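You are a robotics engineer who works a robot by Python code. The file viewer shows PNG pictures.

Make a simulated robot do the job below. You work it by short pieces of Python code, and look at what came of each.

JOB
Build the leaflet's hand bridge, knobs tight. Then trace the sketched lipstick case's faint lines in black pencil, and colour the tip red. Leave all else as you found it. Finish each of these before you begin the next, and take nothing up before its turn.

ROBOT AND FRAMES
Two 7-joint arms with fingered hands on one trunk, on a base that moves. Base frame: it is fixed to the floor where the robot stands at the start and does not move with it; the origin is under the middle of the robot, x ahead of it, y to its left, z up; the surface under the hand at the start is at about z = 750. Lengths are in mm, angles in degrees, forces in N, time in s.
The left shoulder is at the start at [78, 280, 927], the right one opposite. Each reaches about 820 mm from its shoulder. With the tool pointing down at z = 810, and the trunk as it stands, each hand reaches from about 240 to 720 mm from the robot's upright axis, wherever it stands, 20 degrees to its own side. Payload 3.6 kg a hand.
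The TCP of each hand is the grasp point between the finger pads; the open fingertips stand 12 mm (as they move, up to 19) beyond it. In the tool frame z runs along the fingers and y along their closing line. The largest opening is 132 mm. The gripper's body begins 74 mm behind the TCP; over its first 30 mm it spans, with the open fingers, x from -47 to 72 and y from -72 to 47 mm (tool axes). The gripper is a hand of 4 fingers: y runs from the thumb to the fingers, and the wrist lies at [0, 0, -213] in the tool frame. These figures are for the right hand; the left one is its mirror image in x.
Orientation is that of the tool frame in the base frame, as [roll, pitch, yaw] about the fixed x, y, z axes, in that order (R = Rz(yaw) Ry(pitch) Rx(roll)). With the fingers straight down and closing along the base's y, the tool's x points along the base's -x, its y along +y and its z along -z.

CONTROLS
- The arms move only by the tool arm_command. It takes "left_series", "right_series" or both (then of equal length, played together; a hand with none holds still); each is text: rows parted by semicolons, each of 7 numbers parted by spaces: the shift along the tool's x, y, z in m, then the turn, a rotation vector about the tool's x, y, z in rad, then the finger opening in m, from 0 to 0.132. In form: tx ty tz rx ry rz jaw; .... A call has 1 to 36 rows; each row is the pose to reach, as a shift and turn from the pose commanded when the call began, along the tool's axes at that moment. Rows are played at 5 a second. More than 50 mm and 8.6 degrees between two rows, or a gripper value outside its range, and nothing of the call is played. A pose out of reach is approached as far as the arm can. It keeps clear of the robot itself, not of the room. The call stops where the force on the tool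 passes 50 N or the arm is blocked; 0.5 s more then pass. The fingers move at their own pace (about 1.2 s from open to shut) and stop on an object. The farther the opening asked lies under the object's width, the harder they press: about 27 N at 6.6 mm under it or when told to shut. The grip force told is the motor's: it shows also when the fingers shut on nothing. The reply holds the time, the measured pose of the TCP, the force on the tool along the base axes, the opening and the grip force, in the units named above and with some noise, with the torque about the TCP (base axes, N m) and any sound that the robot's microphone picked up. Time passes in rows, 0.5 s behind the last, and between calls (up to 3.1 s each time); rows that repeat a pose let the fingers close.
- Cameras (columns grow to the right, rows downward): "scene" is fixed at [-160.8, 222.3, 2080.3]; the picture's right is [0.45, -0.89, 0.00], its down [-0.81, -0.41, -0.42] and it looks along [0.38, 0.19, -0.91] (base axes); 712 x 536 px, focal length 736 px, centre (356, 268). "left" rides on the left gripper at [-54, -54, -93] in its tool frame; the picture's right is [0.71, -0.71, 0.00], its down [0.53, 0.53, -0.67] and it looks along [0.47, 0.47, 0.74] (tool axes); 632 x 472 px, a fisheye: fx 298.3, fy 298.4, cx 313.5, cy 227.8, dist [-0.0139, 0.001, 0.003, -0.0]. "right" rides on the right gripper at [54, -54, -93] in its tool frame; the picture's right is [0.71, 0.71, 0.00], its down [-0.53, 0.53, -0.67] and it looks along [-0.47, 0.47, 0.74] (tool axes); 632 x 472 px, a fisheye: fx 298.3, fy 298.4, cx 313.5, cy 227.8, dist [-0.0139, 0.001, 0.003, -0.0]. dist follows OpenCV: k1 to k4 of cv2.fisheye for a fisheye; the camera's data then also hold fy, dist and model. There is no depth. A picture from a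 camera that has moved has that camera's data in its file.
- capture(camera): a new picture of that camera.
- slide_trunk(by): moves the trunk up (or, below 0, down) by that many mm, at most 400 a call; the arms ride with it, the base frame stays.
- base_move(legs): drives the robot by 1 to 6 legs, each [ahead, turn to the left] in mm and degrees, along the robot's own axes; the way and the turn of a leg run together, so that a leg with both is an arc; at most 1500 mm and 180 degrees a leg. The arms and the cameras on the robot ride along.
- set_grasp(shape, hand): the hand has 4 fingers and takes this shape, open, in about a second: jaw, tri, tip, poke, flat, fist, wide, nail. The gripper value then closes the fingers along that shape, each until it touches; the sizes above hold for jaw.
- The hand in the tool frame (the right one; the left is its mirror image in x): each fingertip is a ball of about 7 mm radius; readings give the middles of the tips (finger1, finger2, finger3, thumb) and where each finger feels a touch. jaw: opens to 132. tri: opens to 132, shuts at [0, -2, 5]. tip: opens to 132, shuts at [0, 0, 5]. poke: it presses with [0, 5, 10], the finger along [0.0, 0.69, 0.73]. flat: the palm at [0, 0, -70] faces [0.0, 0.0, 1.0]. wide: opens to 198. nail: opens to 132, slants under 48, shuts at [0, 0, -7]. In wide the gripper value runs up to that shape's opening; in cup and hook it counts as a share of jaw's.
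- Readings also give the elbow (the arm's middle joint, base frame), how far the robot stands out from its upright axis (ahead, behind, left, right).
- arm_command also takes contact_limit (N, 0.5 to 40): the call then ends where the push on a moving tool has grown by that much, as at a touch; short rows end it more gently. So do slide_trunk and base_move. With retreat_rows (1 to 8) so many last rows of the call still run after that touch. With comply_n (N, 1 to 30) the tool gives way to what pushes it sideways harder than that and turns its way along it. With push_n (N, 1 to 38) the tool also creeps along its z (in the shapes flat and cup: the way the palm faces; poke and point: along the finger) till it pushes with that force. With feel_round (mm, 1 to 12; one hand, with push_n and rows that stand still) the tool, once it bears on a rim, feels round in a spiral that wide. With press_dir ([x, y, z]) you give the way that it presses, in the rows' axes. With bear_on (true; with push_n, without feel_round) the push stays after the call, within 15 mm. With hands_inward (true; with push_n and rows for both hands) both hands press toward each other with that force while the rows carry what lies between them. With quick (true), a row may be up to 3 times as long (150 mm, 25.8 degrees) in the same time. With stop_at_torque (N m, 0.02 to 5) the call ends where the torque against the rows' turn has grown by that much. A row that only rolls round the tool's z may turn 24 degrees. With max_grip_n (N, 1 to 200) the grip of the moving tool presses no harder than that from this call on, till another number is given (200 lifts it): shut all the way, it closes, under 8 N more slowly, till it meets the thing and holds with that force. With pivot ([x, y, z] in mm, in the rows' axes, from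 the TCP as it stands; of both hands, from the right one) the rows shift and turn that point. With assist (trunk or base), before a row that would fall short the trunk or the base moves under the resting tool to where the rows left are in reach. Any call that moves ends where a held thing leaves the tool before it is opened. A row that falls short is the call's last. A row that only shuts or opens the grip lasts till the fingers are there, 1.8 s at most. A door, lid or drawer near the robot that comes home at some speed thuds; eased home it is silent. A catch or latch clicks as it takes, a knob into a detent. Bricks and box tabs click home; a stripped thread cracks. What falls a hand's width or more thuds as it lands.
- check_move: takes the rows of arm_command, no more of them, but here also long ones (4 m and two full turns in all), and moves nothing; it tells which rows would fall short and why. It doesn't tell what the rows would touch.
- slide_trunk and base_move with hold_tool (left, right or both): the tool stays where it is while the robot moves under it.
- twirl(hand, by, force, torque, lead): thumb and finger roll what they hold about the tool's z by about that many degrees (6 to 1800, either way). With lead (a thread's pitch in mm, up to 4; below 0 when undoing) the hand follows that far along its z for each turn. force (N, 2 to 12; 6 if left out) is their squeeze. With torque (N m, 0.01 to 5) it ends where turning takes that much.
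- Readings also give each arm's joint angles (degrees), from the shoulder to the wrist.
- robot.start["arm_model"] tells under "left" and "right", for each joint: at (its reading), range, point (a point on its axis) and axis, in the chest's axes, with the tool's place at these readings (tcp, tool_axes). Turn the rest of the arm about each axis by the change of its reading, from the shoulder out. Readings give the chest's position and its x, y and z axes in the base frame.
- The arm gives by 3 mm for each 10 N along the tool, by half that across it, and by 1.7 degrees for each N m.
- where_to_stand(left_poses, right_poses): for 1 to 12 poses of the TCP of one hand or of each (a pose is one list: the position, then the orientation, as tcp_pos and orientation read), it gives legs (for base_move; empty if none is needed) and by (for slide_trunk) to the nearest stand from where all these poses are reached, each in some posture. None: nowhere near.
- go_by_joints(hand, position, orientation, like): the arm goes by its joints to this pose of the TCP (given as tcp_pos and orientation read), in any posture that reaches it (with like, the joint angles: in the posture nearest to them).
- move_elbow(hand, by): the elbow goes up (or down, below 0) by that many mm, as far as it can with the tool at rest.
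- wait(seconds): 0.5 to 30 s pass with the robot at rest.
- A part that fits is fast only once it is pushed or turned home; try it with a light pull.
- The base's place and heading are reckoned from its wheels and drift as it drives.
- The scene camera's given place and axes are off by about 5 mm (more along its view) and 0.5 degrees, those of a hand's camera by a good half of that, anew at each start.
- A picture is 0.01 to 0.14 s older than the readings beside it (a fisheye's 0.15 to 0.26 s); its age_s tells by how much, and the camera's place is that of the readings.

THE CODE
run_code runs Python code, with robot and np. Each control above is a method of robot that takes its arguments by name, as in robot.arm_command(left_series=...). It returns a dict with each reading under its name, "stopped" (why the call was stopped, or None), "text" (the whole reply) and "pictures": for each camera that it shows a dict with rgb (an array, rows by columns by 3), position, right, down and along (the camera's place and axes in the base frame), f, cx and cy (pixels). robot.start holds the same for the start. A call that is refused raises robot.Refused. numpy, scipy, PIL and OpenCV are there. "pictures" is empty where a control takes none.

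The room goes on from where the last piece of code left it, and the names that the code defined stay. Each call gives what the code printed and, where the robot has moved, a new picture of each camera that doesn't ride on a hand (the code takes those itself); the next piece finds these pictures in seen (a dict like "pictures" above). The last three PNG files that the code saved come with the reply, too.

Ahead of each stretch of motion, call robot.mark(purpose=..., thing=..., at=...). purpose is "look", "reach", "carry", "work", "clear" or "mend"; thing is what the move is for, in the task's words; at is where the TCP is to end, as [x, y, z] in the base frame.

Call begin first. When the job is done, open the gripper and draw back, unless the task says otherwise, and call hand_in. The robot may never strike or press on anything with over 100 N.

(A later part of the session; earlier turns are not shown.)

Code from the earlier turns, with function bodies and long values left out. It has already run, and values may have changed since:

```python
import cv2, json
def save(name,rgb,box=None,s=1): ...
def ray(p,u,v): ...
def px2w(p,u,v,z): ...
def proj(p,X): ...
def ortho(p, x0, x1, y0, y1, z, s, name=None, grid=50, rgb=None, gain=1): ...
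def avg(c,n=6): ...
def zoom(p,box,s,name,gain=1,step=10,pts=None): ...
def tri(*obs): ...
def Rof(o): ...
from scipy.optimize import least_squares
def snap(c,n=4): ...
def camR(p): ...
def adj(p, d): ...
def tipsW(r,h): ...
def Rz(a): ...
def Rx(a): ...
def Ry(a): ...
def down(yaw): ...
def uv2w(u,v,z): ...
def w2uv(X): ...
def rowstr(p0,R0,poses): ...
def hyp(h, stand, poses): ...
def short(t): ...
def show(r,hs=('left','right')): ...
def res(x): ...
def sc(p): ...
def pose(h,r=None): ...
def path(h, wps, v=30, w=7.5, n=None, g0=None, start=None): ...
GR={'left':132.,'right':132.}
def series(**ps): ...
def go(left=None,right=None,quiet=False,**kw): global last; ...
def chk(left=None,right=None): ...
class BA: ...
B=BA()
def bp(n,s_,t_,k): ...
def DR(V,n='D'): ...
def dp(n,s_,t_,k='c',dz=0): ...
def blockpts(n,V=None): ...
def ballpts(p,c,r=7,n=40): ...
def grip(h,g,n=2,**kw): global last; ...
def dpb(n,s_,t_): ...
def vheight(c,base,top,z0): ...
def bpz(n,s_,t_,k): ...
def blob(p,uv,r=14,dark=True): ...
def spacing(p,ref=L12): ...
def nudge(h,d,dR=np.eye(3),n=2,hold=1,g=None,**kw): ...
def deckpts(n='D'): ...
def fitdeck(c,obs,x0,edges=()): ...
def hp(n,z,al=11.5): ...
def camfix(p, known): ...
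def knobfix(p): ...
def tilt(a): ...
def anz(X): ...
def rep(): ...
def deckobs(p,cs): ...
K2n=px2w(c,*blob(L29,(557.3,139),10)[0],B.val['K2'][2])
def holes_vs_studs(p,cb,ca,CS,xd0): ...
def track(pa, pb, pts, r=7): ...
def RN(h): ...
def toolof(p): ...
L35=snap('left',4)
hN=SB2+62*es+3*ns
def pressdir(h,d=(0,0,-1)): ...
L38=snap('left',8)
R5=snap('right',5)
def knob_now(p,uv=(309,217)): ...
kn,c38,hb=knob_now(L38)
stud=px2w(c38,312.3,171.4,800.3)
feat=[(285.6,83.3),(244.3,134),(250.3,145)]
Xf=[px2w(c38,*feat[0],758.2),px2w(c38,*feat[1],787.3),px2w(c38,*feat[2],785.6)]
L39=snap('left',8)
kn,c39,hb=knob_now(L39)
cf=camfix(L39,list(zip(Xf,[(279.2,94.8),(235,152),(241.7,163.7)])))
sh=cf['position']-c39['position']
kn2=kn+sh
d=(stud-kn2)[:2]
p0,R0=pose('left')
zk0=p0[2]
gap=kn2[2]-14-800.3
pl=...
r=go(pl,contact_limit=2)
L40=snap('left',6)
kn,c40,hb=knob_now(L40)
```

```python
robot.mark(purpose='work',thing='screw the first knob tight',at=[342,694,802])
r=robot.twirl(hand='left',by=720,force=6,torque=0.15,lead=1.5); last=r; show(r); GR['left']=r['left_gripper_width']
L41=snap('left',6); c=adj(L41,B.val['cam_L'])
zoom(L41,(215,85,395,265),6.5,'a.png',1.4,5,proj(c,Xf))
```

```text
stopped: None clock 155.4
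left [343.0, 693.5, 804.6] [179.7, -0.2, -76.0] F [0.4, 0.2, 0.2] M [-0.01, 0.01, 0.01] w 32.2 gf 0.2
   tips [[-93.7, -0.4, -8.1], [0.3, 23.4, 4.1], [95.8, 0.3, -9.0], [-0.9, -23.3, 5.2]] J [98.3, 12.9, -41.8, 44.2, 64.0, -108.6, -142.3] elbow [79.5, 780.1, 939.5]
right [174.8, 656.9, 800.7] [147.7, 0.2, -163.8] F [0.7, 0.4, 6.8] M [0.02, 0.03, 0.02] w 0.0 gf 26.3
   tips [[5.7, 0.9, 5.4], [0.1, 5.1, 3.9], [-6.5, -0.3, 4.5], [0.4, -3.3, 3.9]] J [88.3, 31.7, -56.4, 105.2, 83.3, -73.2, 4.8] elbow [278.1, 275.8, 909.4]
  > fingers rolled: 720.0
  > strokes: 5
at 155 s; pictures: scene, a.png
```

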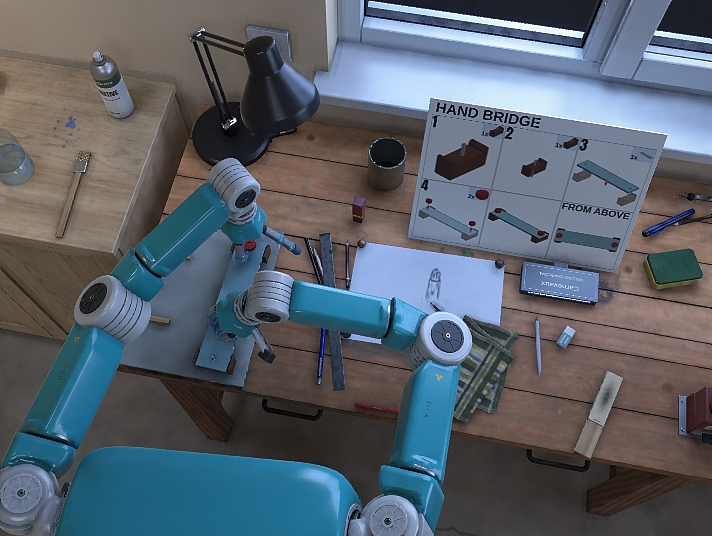

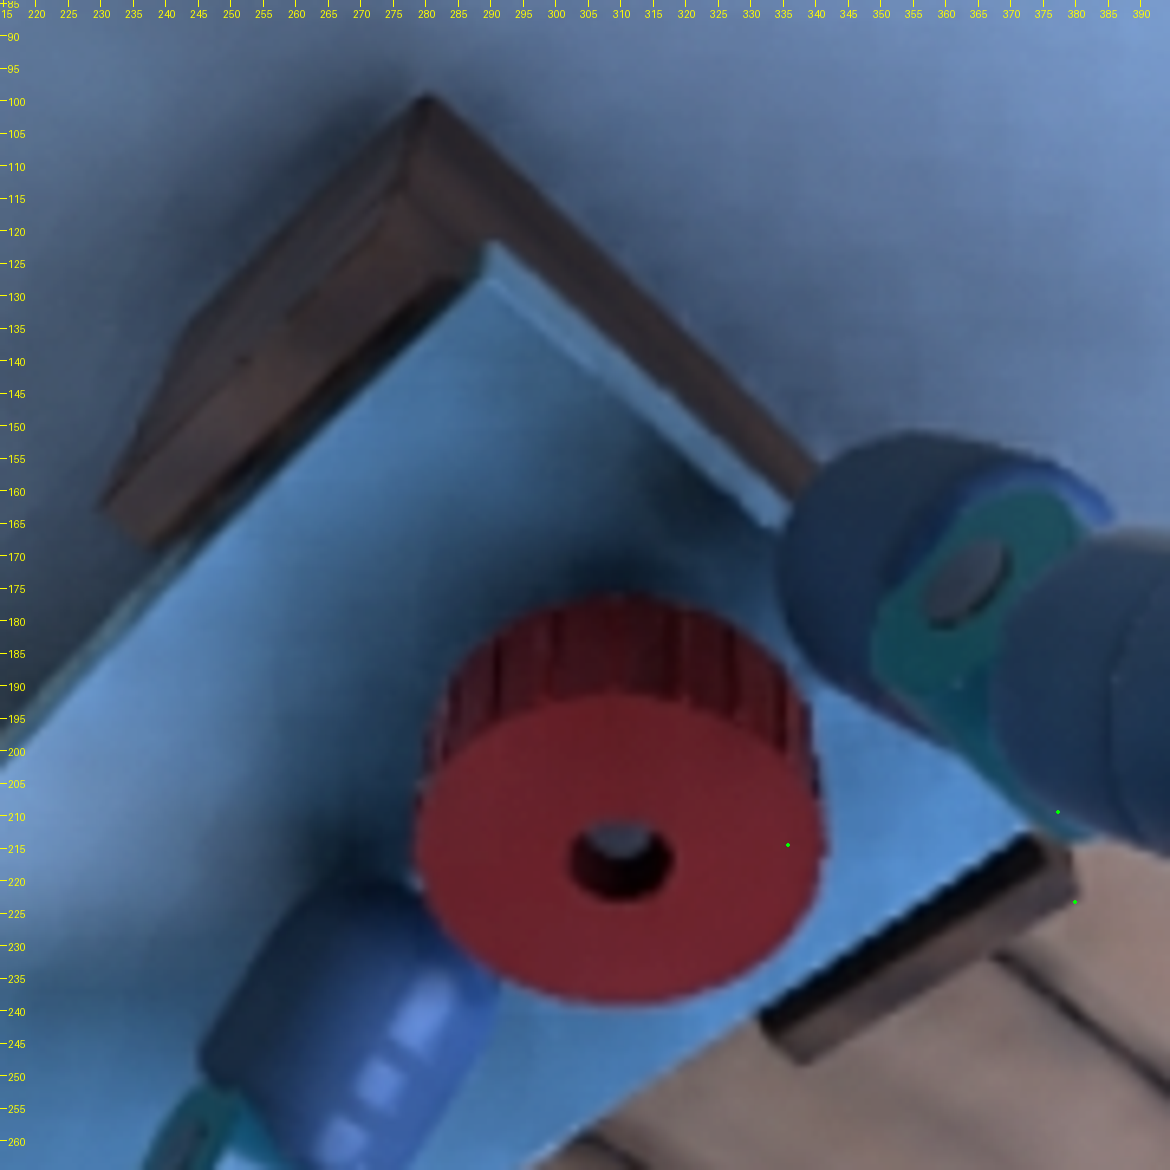

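```python
def ellipse_top(p,uv,r=45):
    # the knob's hole rim, by its red surround
    rgb=p['rgb'].astype(float); u0,v0=int(uv[0]),int(uv[1]); w=rgb[v0-14:v0+15,u0-14:u0+15]
    w=cv2.resize(w,None,fx=6,fy=6,interpolation=cv2.INTER_CUBIC); red=w[...,0]-(w[...,1]+w[...,2])/2
    bg=np.median(np.r_[red[0],red[-1],red[:,0],red[:,-1]]); m=(red<0.6*bg).astype(np.uint8)
    cs,_=cv2.findContours(m,cv2.RETR_EXTERNAL,cv2.CHAIN_APPROX_NONE); cc=max(cs,key=len); (a,b),(A_,B_),an=cv2.fitEllipse(cc)
    return np.array([(a+.5)/6-.5+u0-14,(b+.5)/6-.5+v0-14]),A_/6,B_/6
def fitblock(c,obs,x0):
    def res(x):
        V=dict(B.val); V['T']=x[:3]; V['zm']=np.array([758.2+x[3]])
        return np.concatenate([proj(c,bp('T',s,t,k)(V))-(u,v) for s,t,k,u,v in obs]+[[x[3]/1.5]])
    s=least_squares(res,np.r_[x0,0]); return s.x,s.fun.round(1)
def knob_gap(p,obs,x0,uv=(310,217)):
    c=adj(p,B.val['cam_L']); x,f=fitblock(c,obs,x0); hb=ellipse_top(p,uv); d=ray(c,*hb[0]); t=np.linalg.lstsq(d[:2,None],x[:2]-c['position'][:2],rcond=None)[0][0]; X=c['position']+t*d
    print('block',x,f,'hole',hb,'knob top over mat',X[2]-758.2-x[3],'gap to deck',X[2]-758.2-x[3]-27.4-14.05,'miss',X[:2]-x[:2]); return x
knob_gap(L40,[(-1,1,'bot',279.2,99.2),(-1,-1,'lip',231,162.5),(-1,1,'lip',271.8,119.5),(1,-1,'lip',339.3,245.3)],[342,694,104.2])
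xa=knob_gap(L41,[(1,-1,'bot',280.5,98.5),(1,1,'lip',229.3,163),(-1,-1,'lip',381,223),(-1,1,'lip',338.3,248.7)],[342,694,104.2])
print(toolof(L40)[0],toolof(L41)[0])
```

```text
block [340.8  693.75 103.8    0.23] [-0.1 -0.4  0.2 -0.4 -0.2  0.7  0.1  0.   0.2] hole (array([309.85, 216.16]), 11.92434819539388, 15.359532674153646) knob top over mat 46.84330324987411 gap to deck 5.393303249874112 miss [ 0.07 -0.05]
block [342.87 694.82 102.16  -0.25] [-0.4 -0.2  0.4 -0.2 -0.3  0.   0.3  0.4 -0.2] hole (array([310.09, 216.69]), 12.575626373291016, 15.244742075602213) knob top over mat 44.64879344866522 gap to deck 3.198793448665217 miss [ 0. -0.]
[341.11 693.21 806.76] [342.1  694.65 802.73]
at 155 s; pictures: none, as the robot has not moved
```

```python
r=robot.twirl(hand='left',by=1500,force=8,torque=0.4,lead=1.1); last=r; show(r); GR['left']=r['left_gripper_width']
L42=snap('left',6); c=adj(L42,B.val['cam_L'])
zoom(L42,(0,0,632,472),2,'b.png',1.4,20)
zoom(L42,(215,85,415,285),6,'a.png',1.4,5)
```

```text
stopped: the grip shut on nothing clock 230.5
left [337.8, 692.5, 801.8] [179.4, 0.5, 36.0] F [-0.1, -1.2, -0.4] M [-0.01, 0.0, -0.01] w 0.1 gf 8.0
   tips [[-94.3, -0.3, -8.1], [0.9, 7.0, 4.2], [94.9, -0.2, -9.4], [-0.5, -1.5, 3.6]] J [93.9, 10.1, -30.3, 47.6, 52.3, -113.5, -31.6] elbow [77.9, 777.5, 918.1]
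right [175.1, 657.2, 800.7] [147.7, 0.3, -163.8] F [0.9, 1.0, 6.5] M [0.01, -0.02, 0.01] w 0.0 gf 26.9
   tips [[5.7, 0.9, 5.4], [0.1, 5.1, 3.9], [-6.5, -0.3, 4.5], [0.4, -3.3, 3.9]] J [88.0, 31.6, -56.5, 105.1, 83.2, -73.0, 4.6] elbow [276.3, 276.0, 909.6]
  > fingers rolled: 835.0
  > strokes: 6
  > stopped: the grip shut on nothing
at 231 s; pictures: scene, b.png, a.png
```

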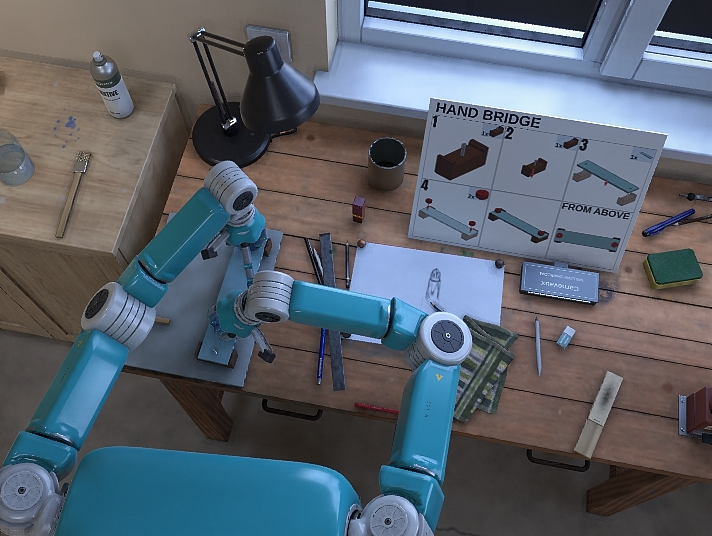

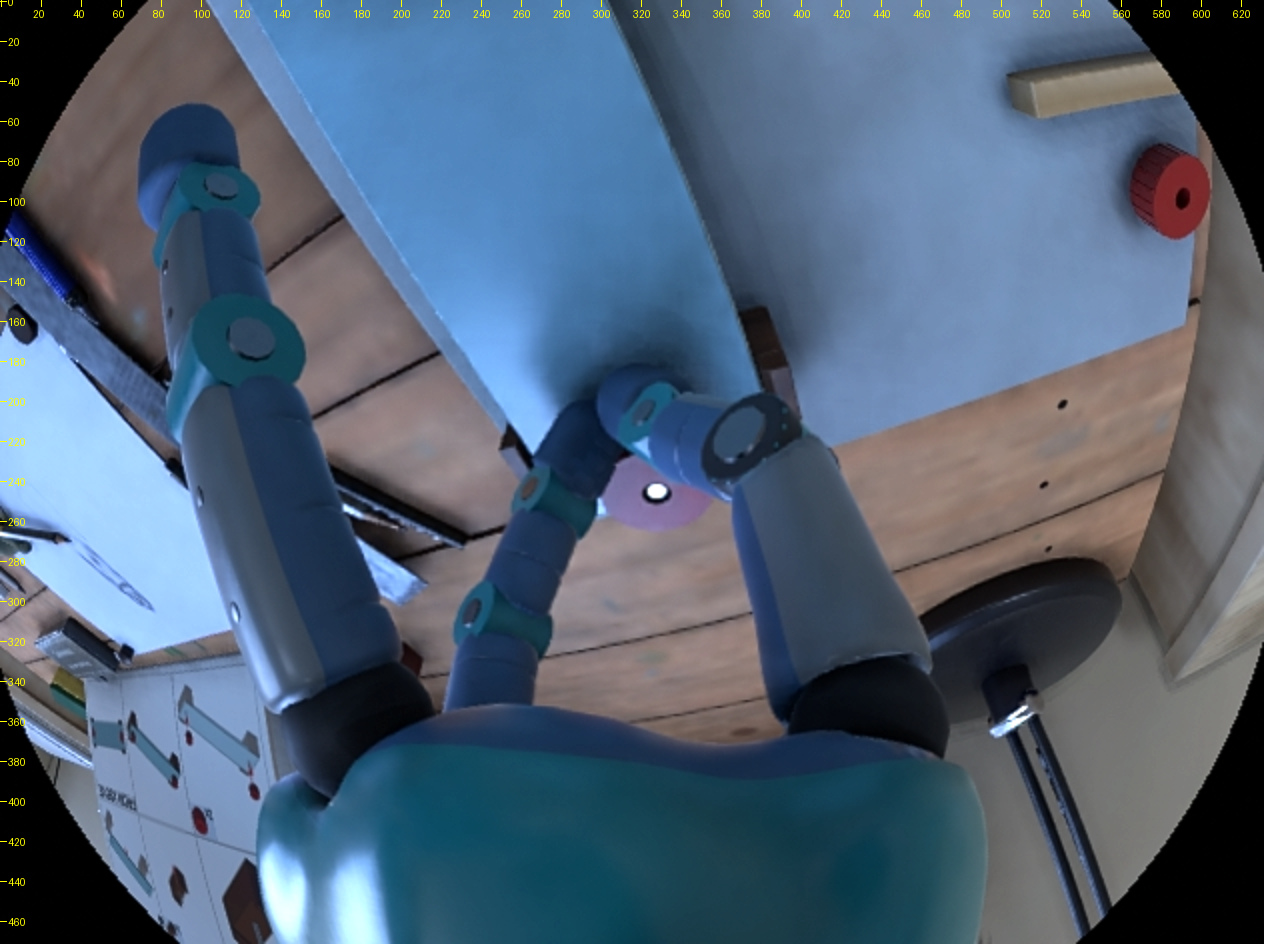

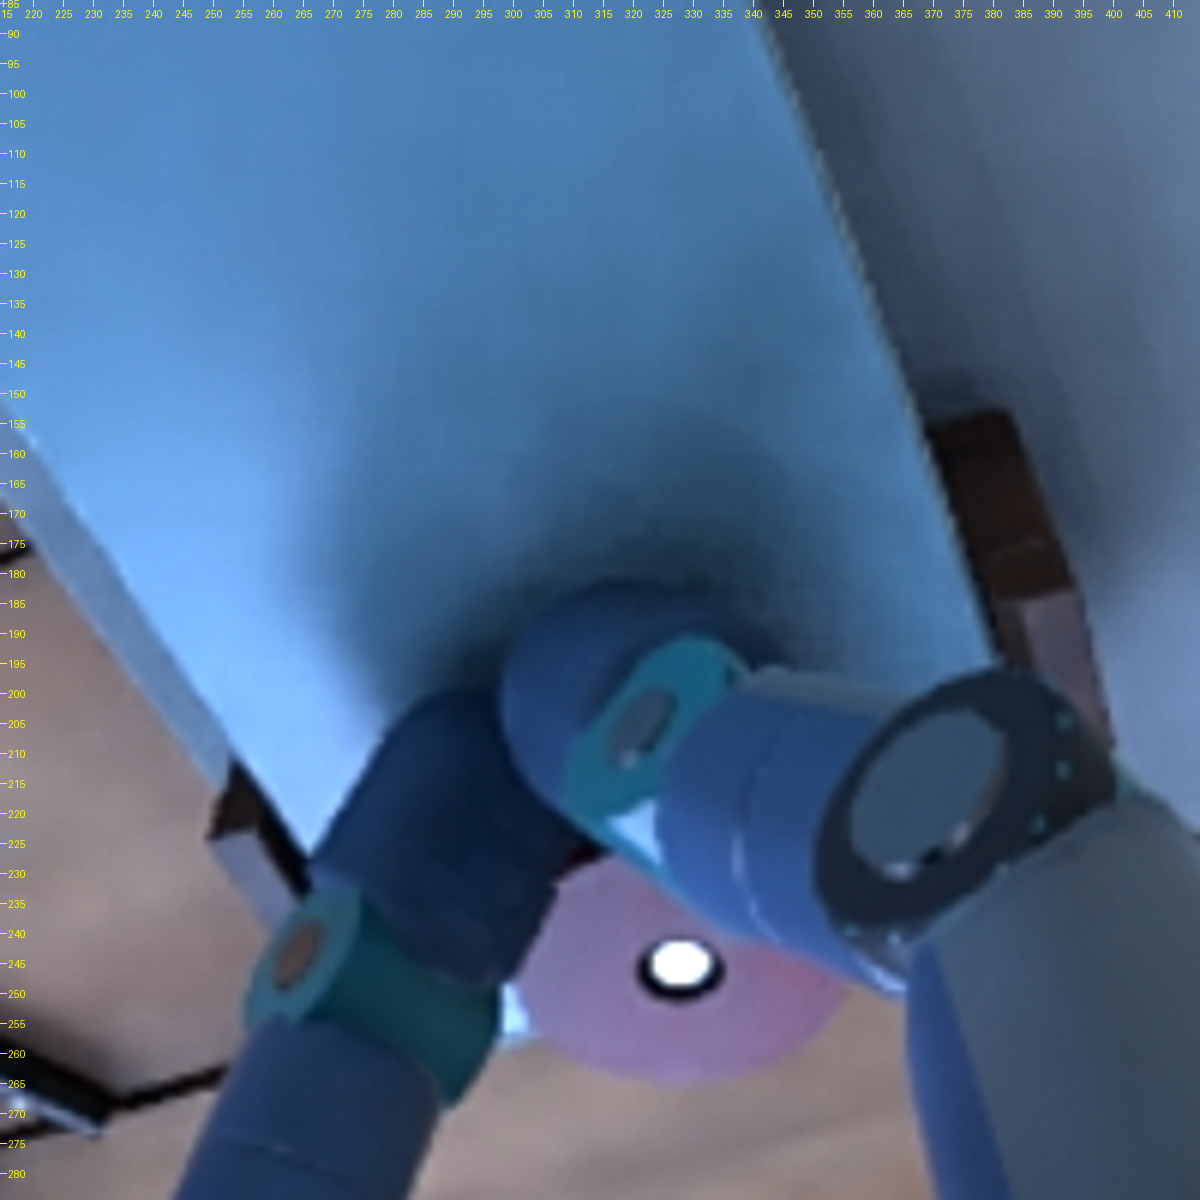

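```python
c=adj(L42,B.val['cam_L'])
k2=px2w(c,*blob(L42,(591,98.5),9)[0],772.2); print('K2',k2,K2n)
c=camfix(L42,[(K2n,blob(L42,(591,98.5),9)[0]),(B.val['nail0'],blob(L42,(530.7,201.7),6)[0]),(B.val['nail2'],blob(L42,(521.5,242),6)[0]),(B.val['nail1'],blob(L42,(523.3,274),5)[0])])
print(c['position']-adj(L42,B.val['cam_L'])['position'])
sA=px2w(c,327.8,245,800.3); print('stud A',sA,'tool',toolof(L42)[0],toolof(L42)[1].T@(sA-toolof(L42)[0]))
print(fitblock(c,[(1,1,'bot',382.7,152),(1,1,'lip',394.5,182),(-1,1,'lip',248.7,224),(0,0,'top',327.8,245)],[352,697,104]))
R6=snap('right',5); zoom(R6,(0,0,632,472),2,'b.png',1.3,20)
S2=snap('scene',6); ortho(dict(B.cam('S'),rgb=S2['rgb']),40,420,560,900,785,2.5,'a.png',20)
```

```text
K2 [296.53 854.89 772.2 ] [297.46 854.75 772.21]
[ 1.51  1.   -0.68]
stud A [356.11 699.48 800.3 ] tool [336.94 693.06 802.73] [19.3   6.06  2.29]
(array([355.66, 699.47, 101.93,   0.03]), array([ 0.3, -0.2, -0.1,  0.4, -0.1,  0.4, -0.1, -0.5,  0. ]))
at 231 s; pictures: b.png, a.png
```

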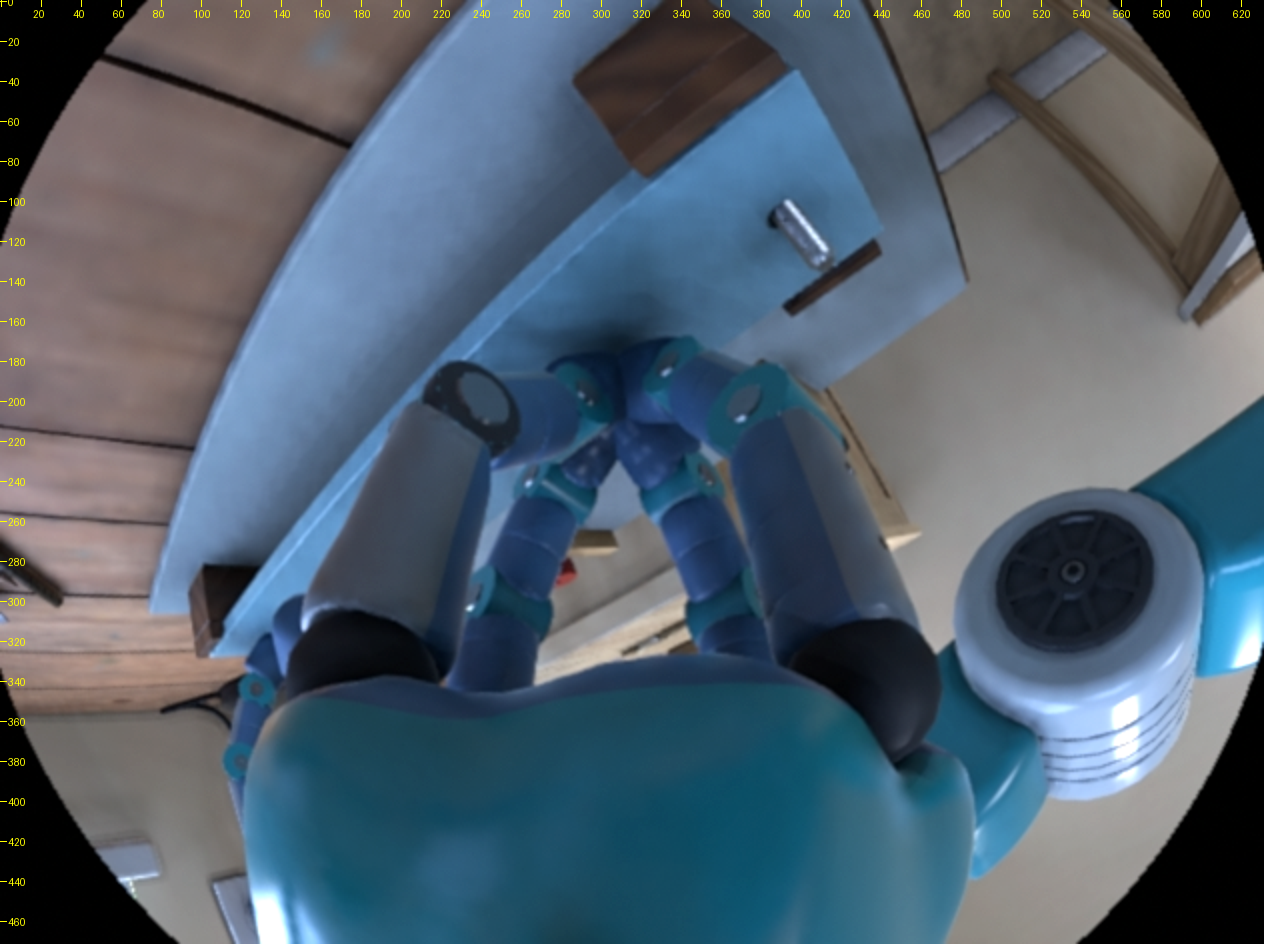

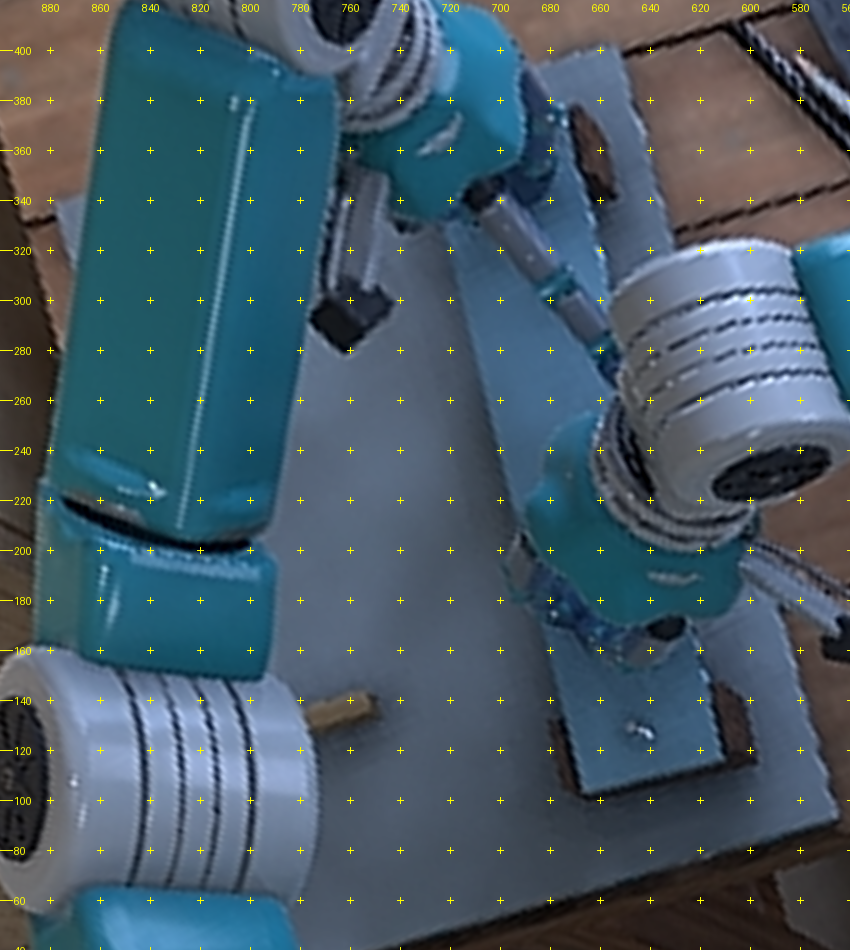

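```python
robot.mark(purpose='mend',thing='first knob',at=[356,699,802])
p0,R0=pose('left'); GR['left']=0
away=-(sA-toolof(L42)[0]); away[2]=0; away/=np.linalg.norm(away)
r=go(path('left',[(p0+2.5*away+[0,0,5],R0,0),(p0+3*away+[0,0,19],R0,0)],v=7),quiet=True)
r=robot.set_grasp(shape='jaw',hand='left'); last=r; GR['left']=132
SA3=np.array([355.9,699.5,0])
pl=path('left',[(SA3+[-8,-3,821],down(-80),70),(SA3+[0,0,817],down(-22),42)],v=10,w=8.2)
chk(pl)
r=go(pl+[pl[-1]])
L43=snap('left',6); c=adj(L43,B.val['cam_L'])
zoom(L43,(195,85,435,285),5,'a.png',1.4,10,proj(c,[SA3+[0,0,800.3]]))
```

```text
[17] every row is in reach
stopped: None clock 237.0
left [356.9, 697.3, 817.9] [-179.7, 0.1, 158.3] F [-0.1, 0.7, 0.2] M [-0.01, 0.04, -0.03] w 41.3 gf 0.0
   tips [[-26.7, -0.6, 4.8], [-0.6, 26.7, 5.2], [26.8, -0.4, 5.2], [0.0, -26.3, 5.7]] J [101.6, 8.2, -32.2, 32.8, 53.1, -109.0, 84.3] elbow [82.2, 751.9, 959.2]
  > left joints allow a turn about the tool's z of: [260.0, -90.0]
at 237 s; pictures: scene, a.png
```

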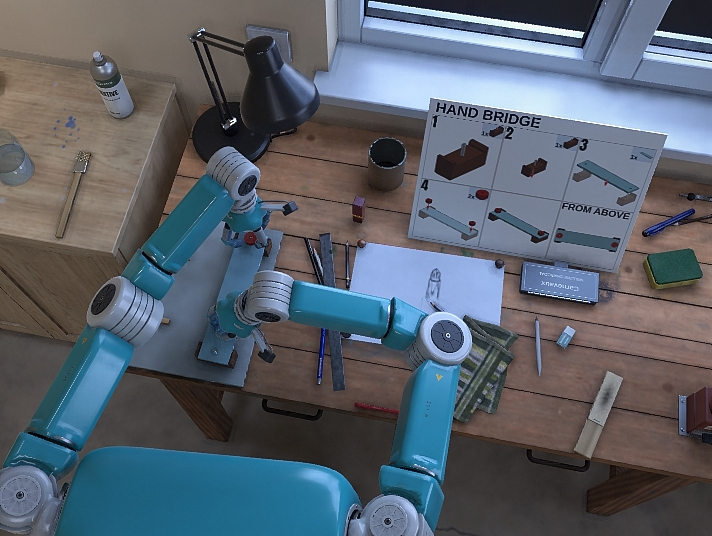

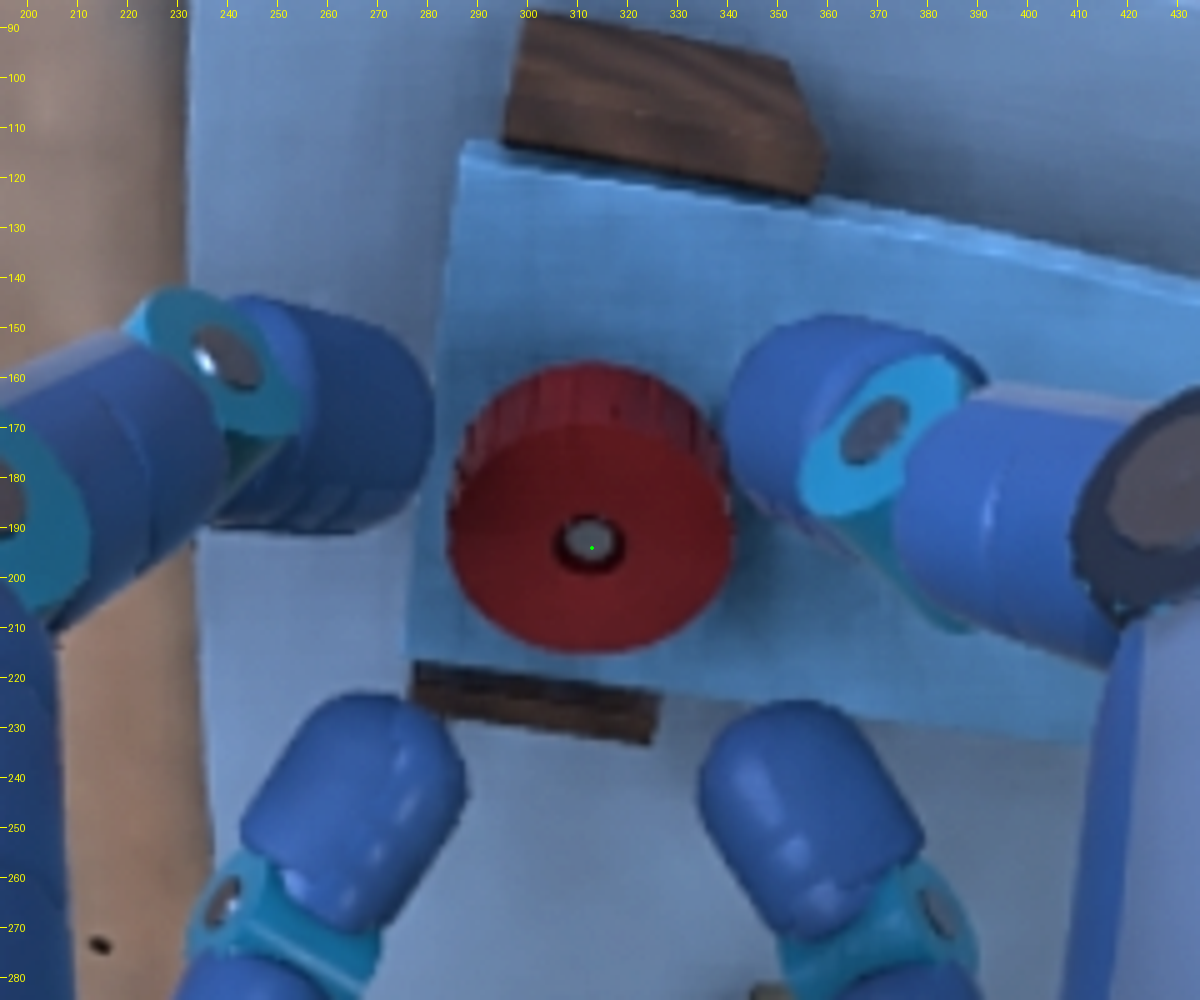

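```python
def stud_off(p,uv):
    c=adj(p,B.val['cam_L']); T,Rt=toolof(p); s=px2w(c,*uv,800.3); return s-T,Rt.T@(s-T)
d,dt=stud_off(L43,(312.3,192.5)); print(d,dt)
p0,R0=pose('left')
dz=d[2]+1.3   # TCP 1.3 over the stud's top
pl=path('left',[(p0+[d[0],d[1],dz*0.5],R0,38),(p0+[d[0],d[1],dz],R0,38)],v=5)
r=go(pl+[pl[-1]],contact_limit=4)
L44=snap('left',5); hb=ellipse_top(L44,(311,216)); print(hb,stud_off(L44,hb[0]+[0,-1]))
zoom(L44,(195,105,435,305),5,'a.png',1.4,10)
```

```text
[ -1.26  -0.53 -18.  ] [ 1.01 -0.93 18.  ]
stopped: None clock 238.5
left [354.6, 698.5, 802.2] [-179.9, 0.1, 158.1] F [0.3, -0.3, 0.1] M [0.02, 0.02, -0.03] w 39.1 gf 0.1
   tips [[-25.5, -0.2, 3.9], [0.7, 25.3, 4.9], [26.1, 0.6, 4.8], [0.2, -26.4, 5.1]] J [99.2, 9.6, -36.4, 36.7, 56.9, -107.8, 86.6] elbow [81.9, 765.1, 944.5]
  > left joints allow a turn about the tool's z of: [260.0, -90.0]
(array([307.73, 216.81]), 11.075833638509115, 15.76956303914388) (array([ 0.09,  0.89, -2.28]), array([0.25, 0.87, 2.28]))
at 238 s; pictures: scene, a.png
```

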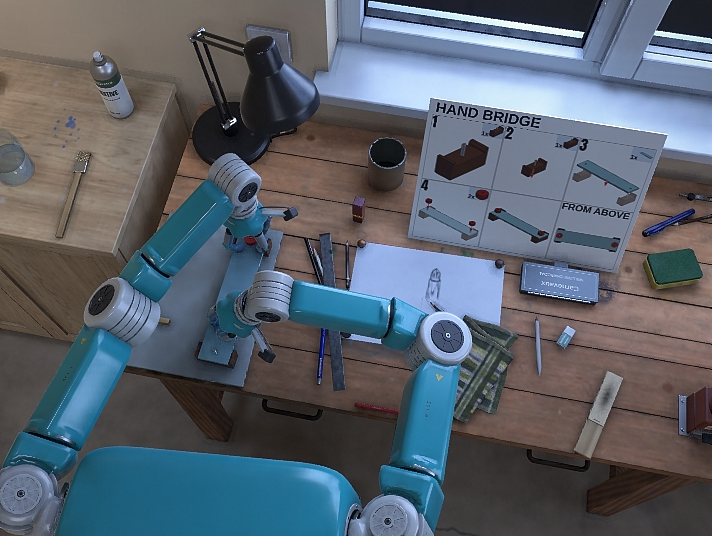

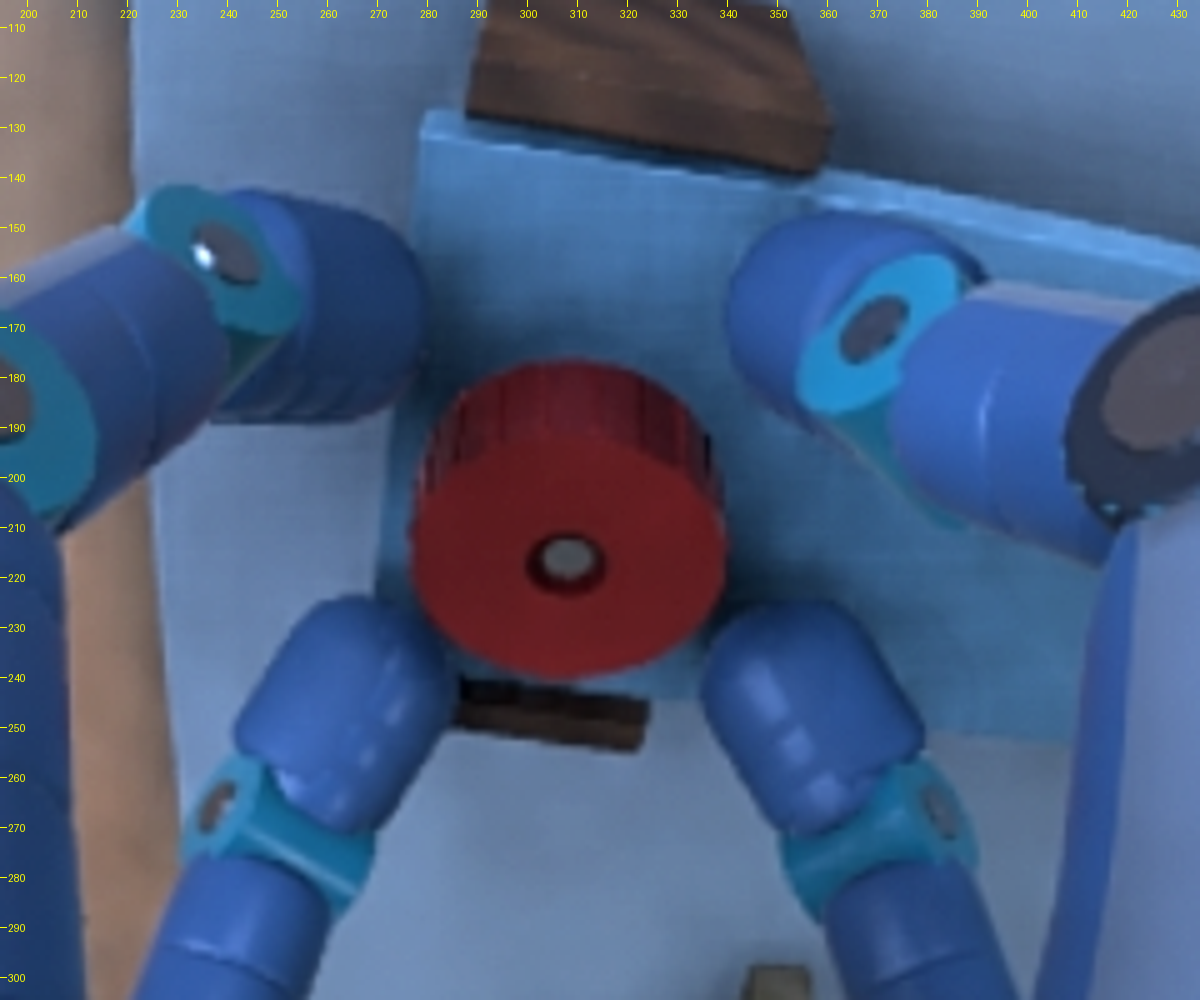

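```python
robot.mark(purpose='work',thing='screw the first knob tight',at=[355,699,801])
def roll_rows(h,total,step,g,shift=(0,0,0),pre=()):
    p0,R0=pose(h); p=p0+np.array(shift,float); n=int(np.ceil(abs(total)/step))
    rows=[]; t=R0.T@(p-p0)/1000
    for gg in pre: rows.append([*t,0,0,0,gg/1000])
    for i in range(n): rows.append([*t,0,0,np.radians(total*(i+1)/n),g/1000])
    return '; '.join(' '.join('%.5f'%a for a in r_) for r_ in rows)
def cmd(h,s,g,**kw):
    global last
    r=robot.arm_command(**{h+'_series':s},**kw); last=r; GR[h]=g; show(r,(h,)); return r
r=cmd('left',roll_rows('left',216,18,14,(0,0.6,-1.0),pre=(38,14)),14,stop_at_torque=0.25,max_grip_n=12); rep()
L45=snap('left',5); hb=ellipse_top(L45,(310,217)); print(hb,stud_off(L45,hb[0]+[0,-0.5]))
zoom(L45,(195,105,435,305),5,'a.png',1.4,10)
```

```text
stopped: stopped in row 7 (left hand): the torque grew by the amount asked; the commanded pose is now the measured one clock 240.8
left [354.8, 700.2, 799.3] [-179.9, 0.2, 86.0] F [1.6, -0.3, 1.0] M [0.04, -0.03, 0.13] w 24.1 gf 11.4
   tips [[-17.2, 0.0, 4.5], [0.6, 16.2, 4.1], [15.0, 0.3, 3.9], [0.6, -14.8, 3.7]] J [99.9, 10.5, -40.1, 36.2, 60.9, -106.4, 14.8] elbow [81.0, 767.5, 946.6]
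  > left joints allow a turn about the tool's z of: [190.0, -160.0]
  > stopped in row 7 (left hand): the torque grew by the amount asked; the commanded pose is now the measured one
tips [[133.4, -108.7, 36.7], [154.5, -97.1, 37.0], [144.0, -78.3, 37.1], [125.1, -87.1, 37.4]]
touch [[ 135.29 -104.41   37.44]]
touch [[149.91 -96.49  36.68]]
touch [[142.21 -81.84  37.46]]
touch [[127.69 -88.85  37.02]]
(array([306.99, 220.74]), 12.209215799967447, 14.863927205403646) (array([1.14, 0.07, 0.41]), array([ 0.15,  1.13, -0.41]))
at 241 s; pictures: scene, a.png
```

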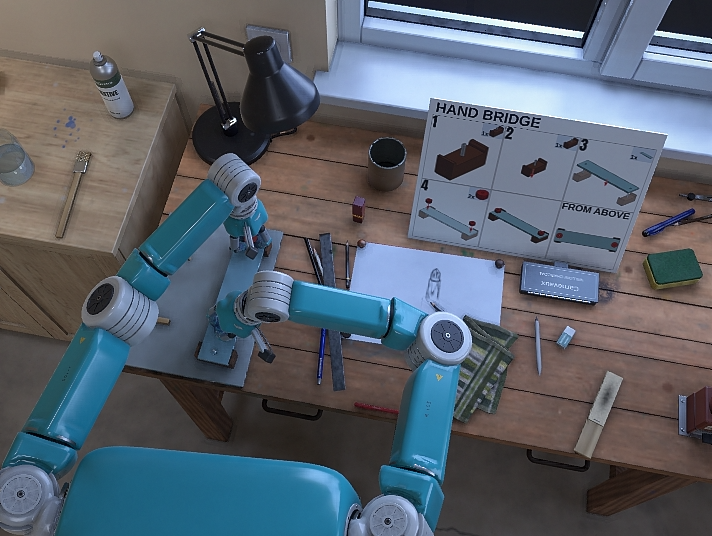

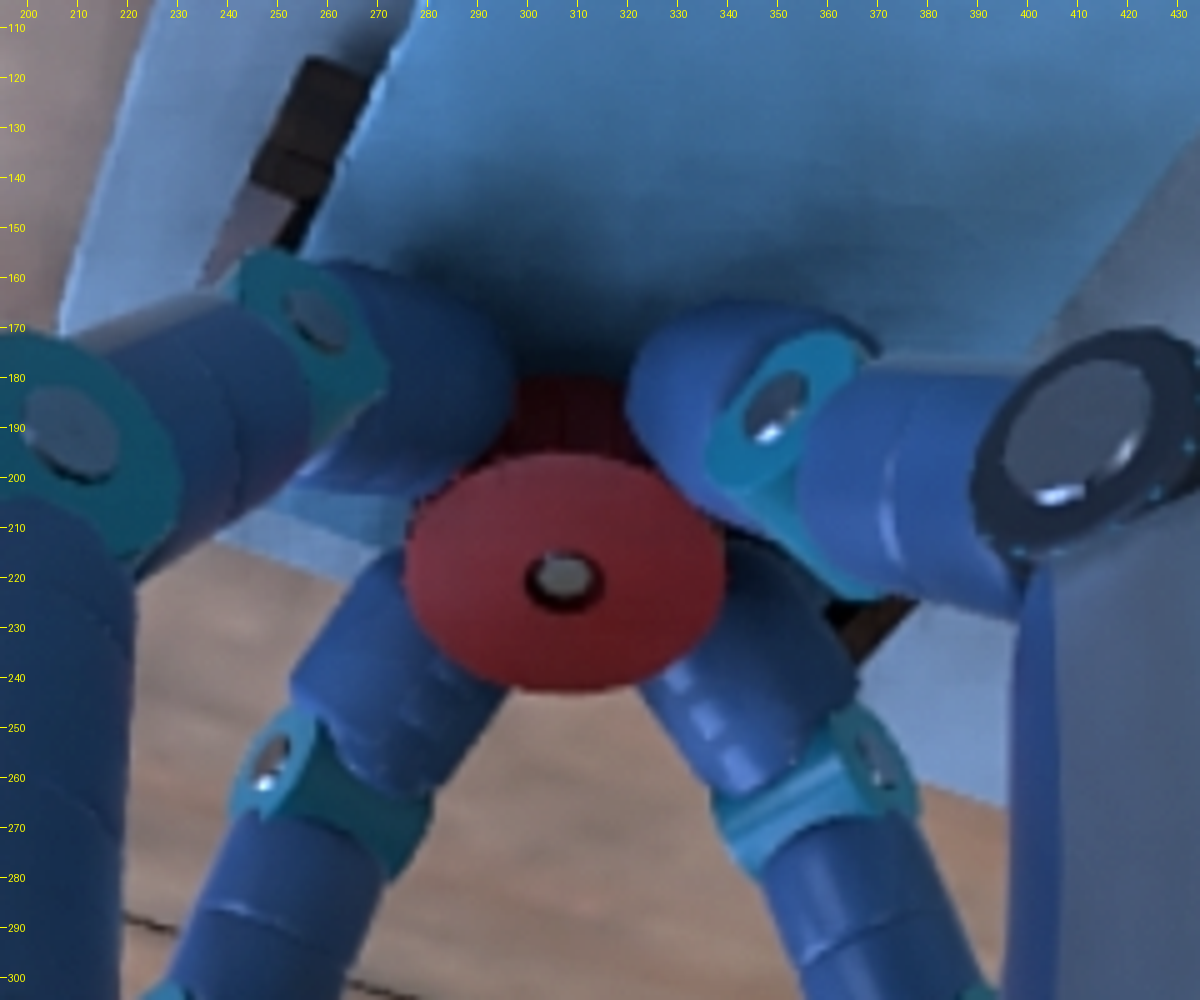

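```python
xa=knob_gap(L43,[(-1,-1,'bot',299.7,86.7),(-1,1,'bot',352,96.3),(1,-1,'lip',276.5,227),(1,1,'lip',324.5,233.5)],[355,699,102],(312,193))
c=adj(L43,B.val['cam_L']); d=ray(c,312.3,192.5); t=np.linalg.lstsq(d[:2,None],xa[:2]-c['position'][:2],rcond=None)[0][0]; print('stud top',(c['position']+t*d)[2]-758.2-xa[3])
# knob height from its side in the close pictures
for nm,p,vb,vt,hv,zt in (('mat',L35,173.3,188.5,(311.3,213.3),772.2),('on stud',L44,176.3,191.5,(307.7,217.2),800.9)):
    c=adj(p,B.val['cam_L']); ctr=px2w(c,*hv,zt); e=px2w(c,hv[0],vt,zt); d=ray(c,hv[0],vb); t=np.linalg.lstsq(d[:2,None],e[:2]-c['position'][:2],rcond=None)[0][0]
    print(nm,'radius',np.linalg.norm(e-ctr),'height',zt-(c['position']+t*d)[2])
R7=snap('right',8); zoom(R7,(85,270,175,350),12,'a.png',1.6,5)
zoom(L43,(265,80,375,240),7,'b.png',1.6,5)
```

```text
block [356.56 698.45 102.57   0.33] [ 0.4 -0.2 -0.5  0.1  0.3 -0.1 -0.2  0.2  0.2] hole (array([312.39, 193.05]), 10.852456410725912, 14.26349131266276) knob top over mat 42.59207214236399 gap to deck 1.1420721423639897 miss [0.05 0.02]
stud top 42.15740383382702
mat radius 12.412265432490559 height 11.204809930839474
on stud radius 13.045943547828125 height 11.10000223737029
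at 241 s; pictures: a.png, b.png
```

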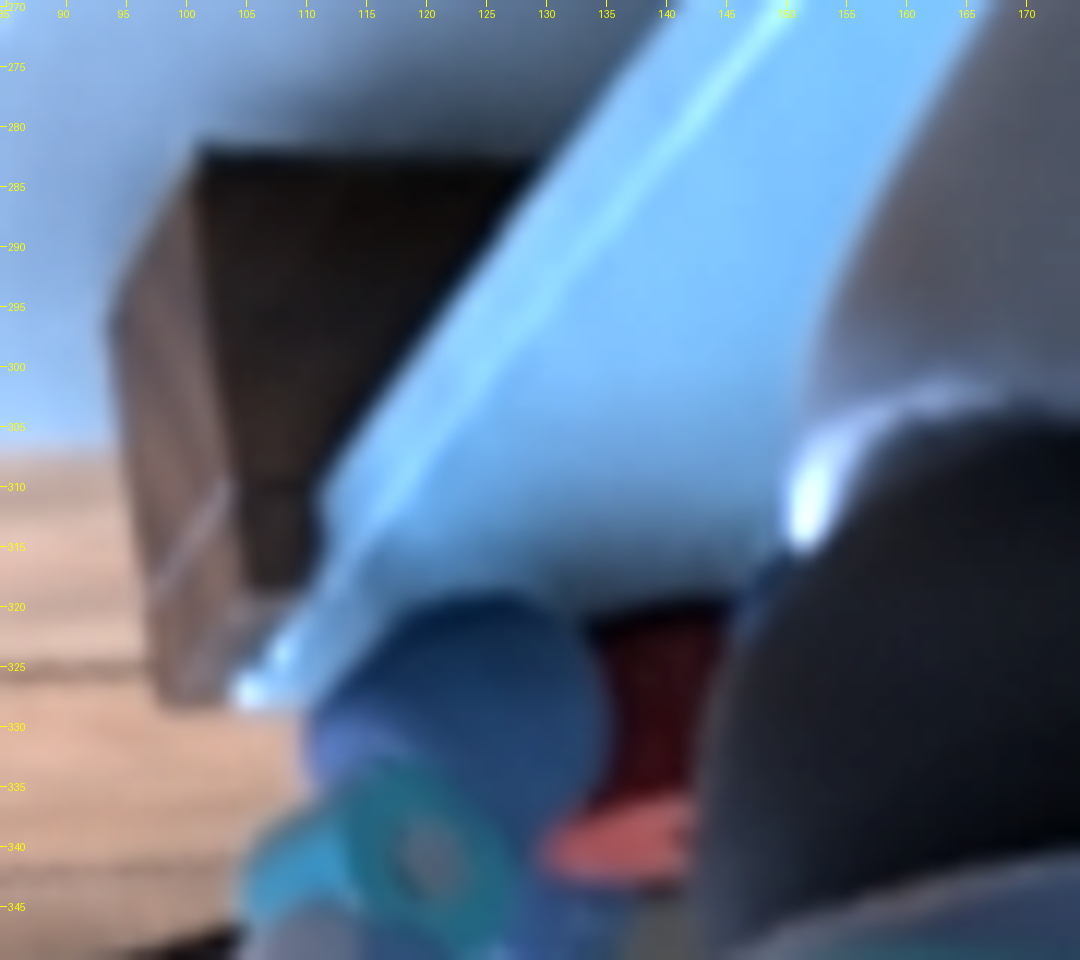

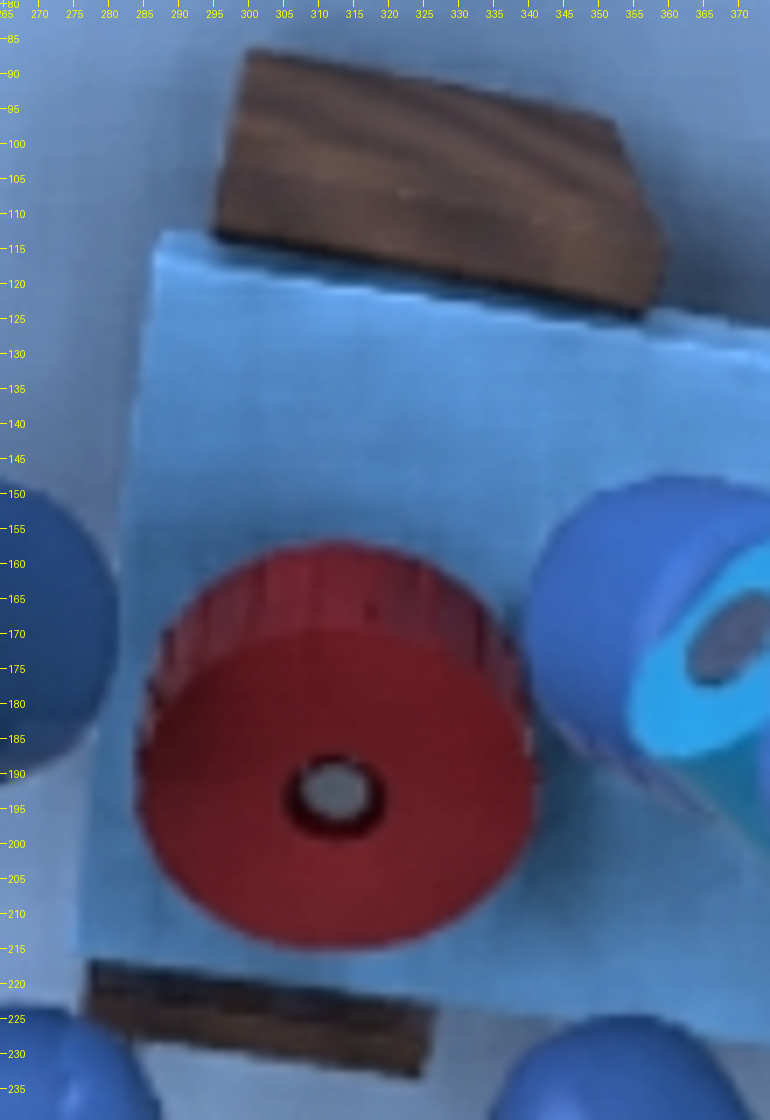

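```python
y0=last['left_orientation'][2]
r=cmd('left',roll_rows('left',60,4,12,pre=(12,)),12,stop_at_torque=0.3,max_grip_n=20); rep(); print('turned',y0-r['left_orientation'][2]); print(r['right_ft_force'],r['right_moment'])
L46=snap('left',5); hb=ellipse_top(L46,(308,220)); print(hb,stud_off(L46,hb[0]+[0,-0.5]))
zoom(L46,(195,105,435,305),5,'a.png',1.4,10)
```

```text
stopped: stopped in row 6 (left hand): the torque grew by the amount asked; the commanded pose is now the measured one clock 242.9
left [354.7, 700.4, 798.9] [179.9, 0.1, 71.2] F [2.1, -0.1, 0.9] M [0.02, 0.01, 0.31] w 24.7 gf 19.8
   tips [[-16.2, 0.1, 4.2], [0.6, 16.2, 4.1], [14.9, 0.7, 2.0], [0.0, -15.3, 3.2]] J [99.9, 10.7, -40.8, 36.6, 61.5, -106.2, 0.4] elbow [83.1, 765.9, 944.3]
  > left joints allow a turn about the tool's z of: [170.0, -180.0]
  > stopped in row 6 (left hand): the torque grew by the amount asked; the commanded pose is now the measured one
tips [[130.0, -105.8, 36.5], [152.7, -100.7, 36.6], [147.7, -80.2, 38.7], [126.1, -83.8, 37.5]]
touch [[ 131.71 -102.7    36.52]]
touch [[148.54 -98.85  37.02]]
touch [[145.   -82.83  37.08]]
touch [[129.17 -86.27  36.08]]
turned 14.799999999999997
[-0.4, 0.8, 6.0] [0.02, 0.03, -0.04]
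(array([307.6 , 222.76]), 14.062862396240234, 15.669353485107422) (array([1.01, 0.03, 1.66]), array([ 0.35,  0.95, -1.66]))
at 243 s; pictures: scene, a.png
```

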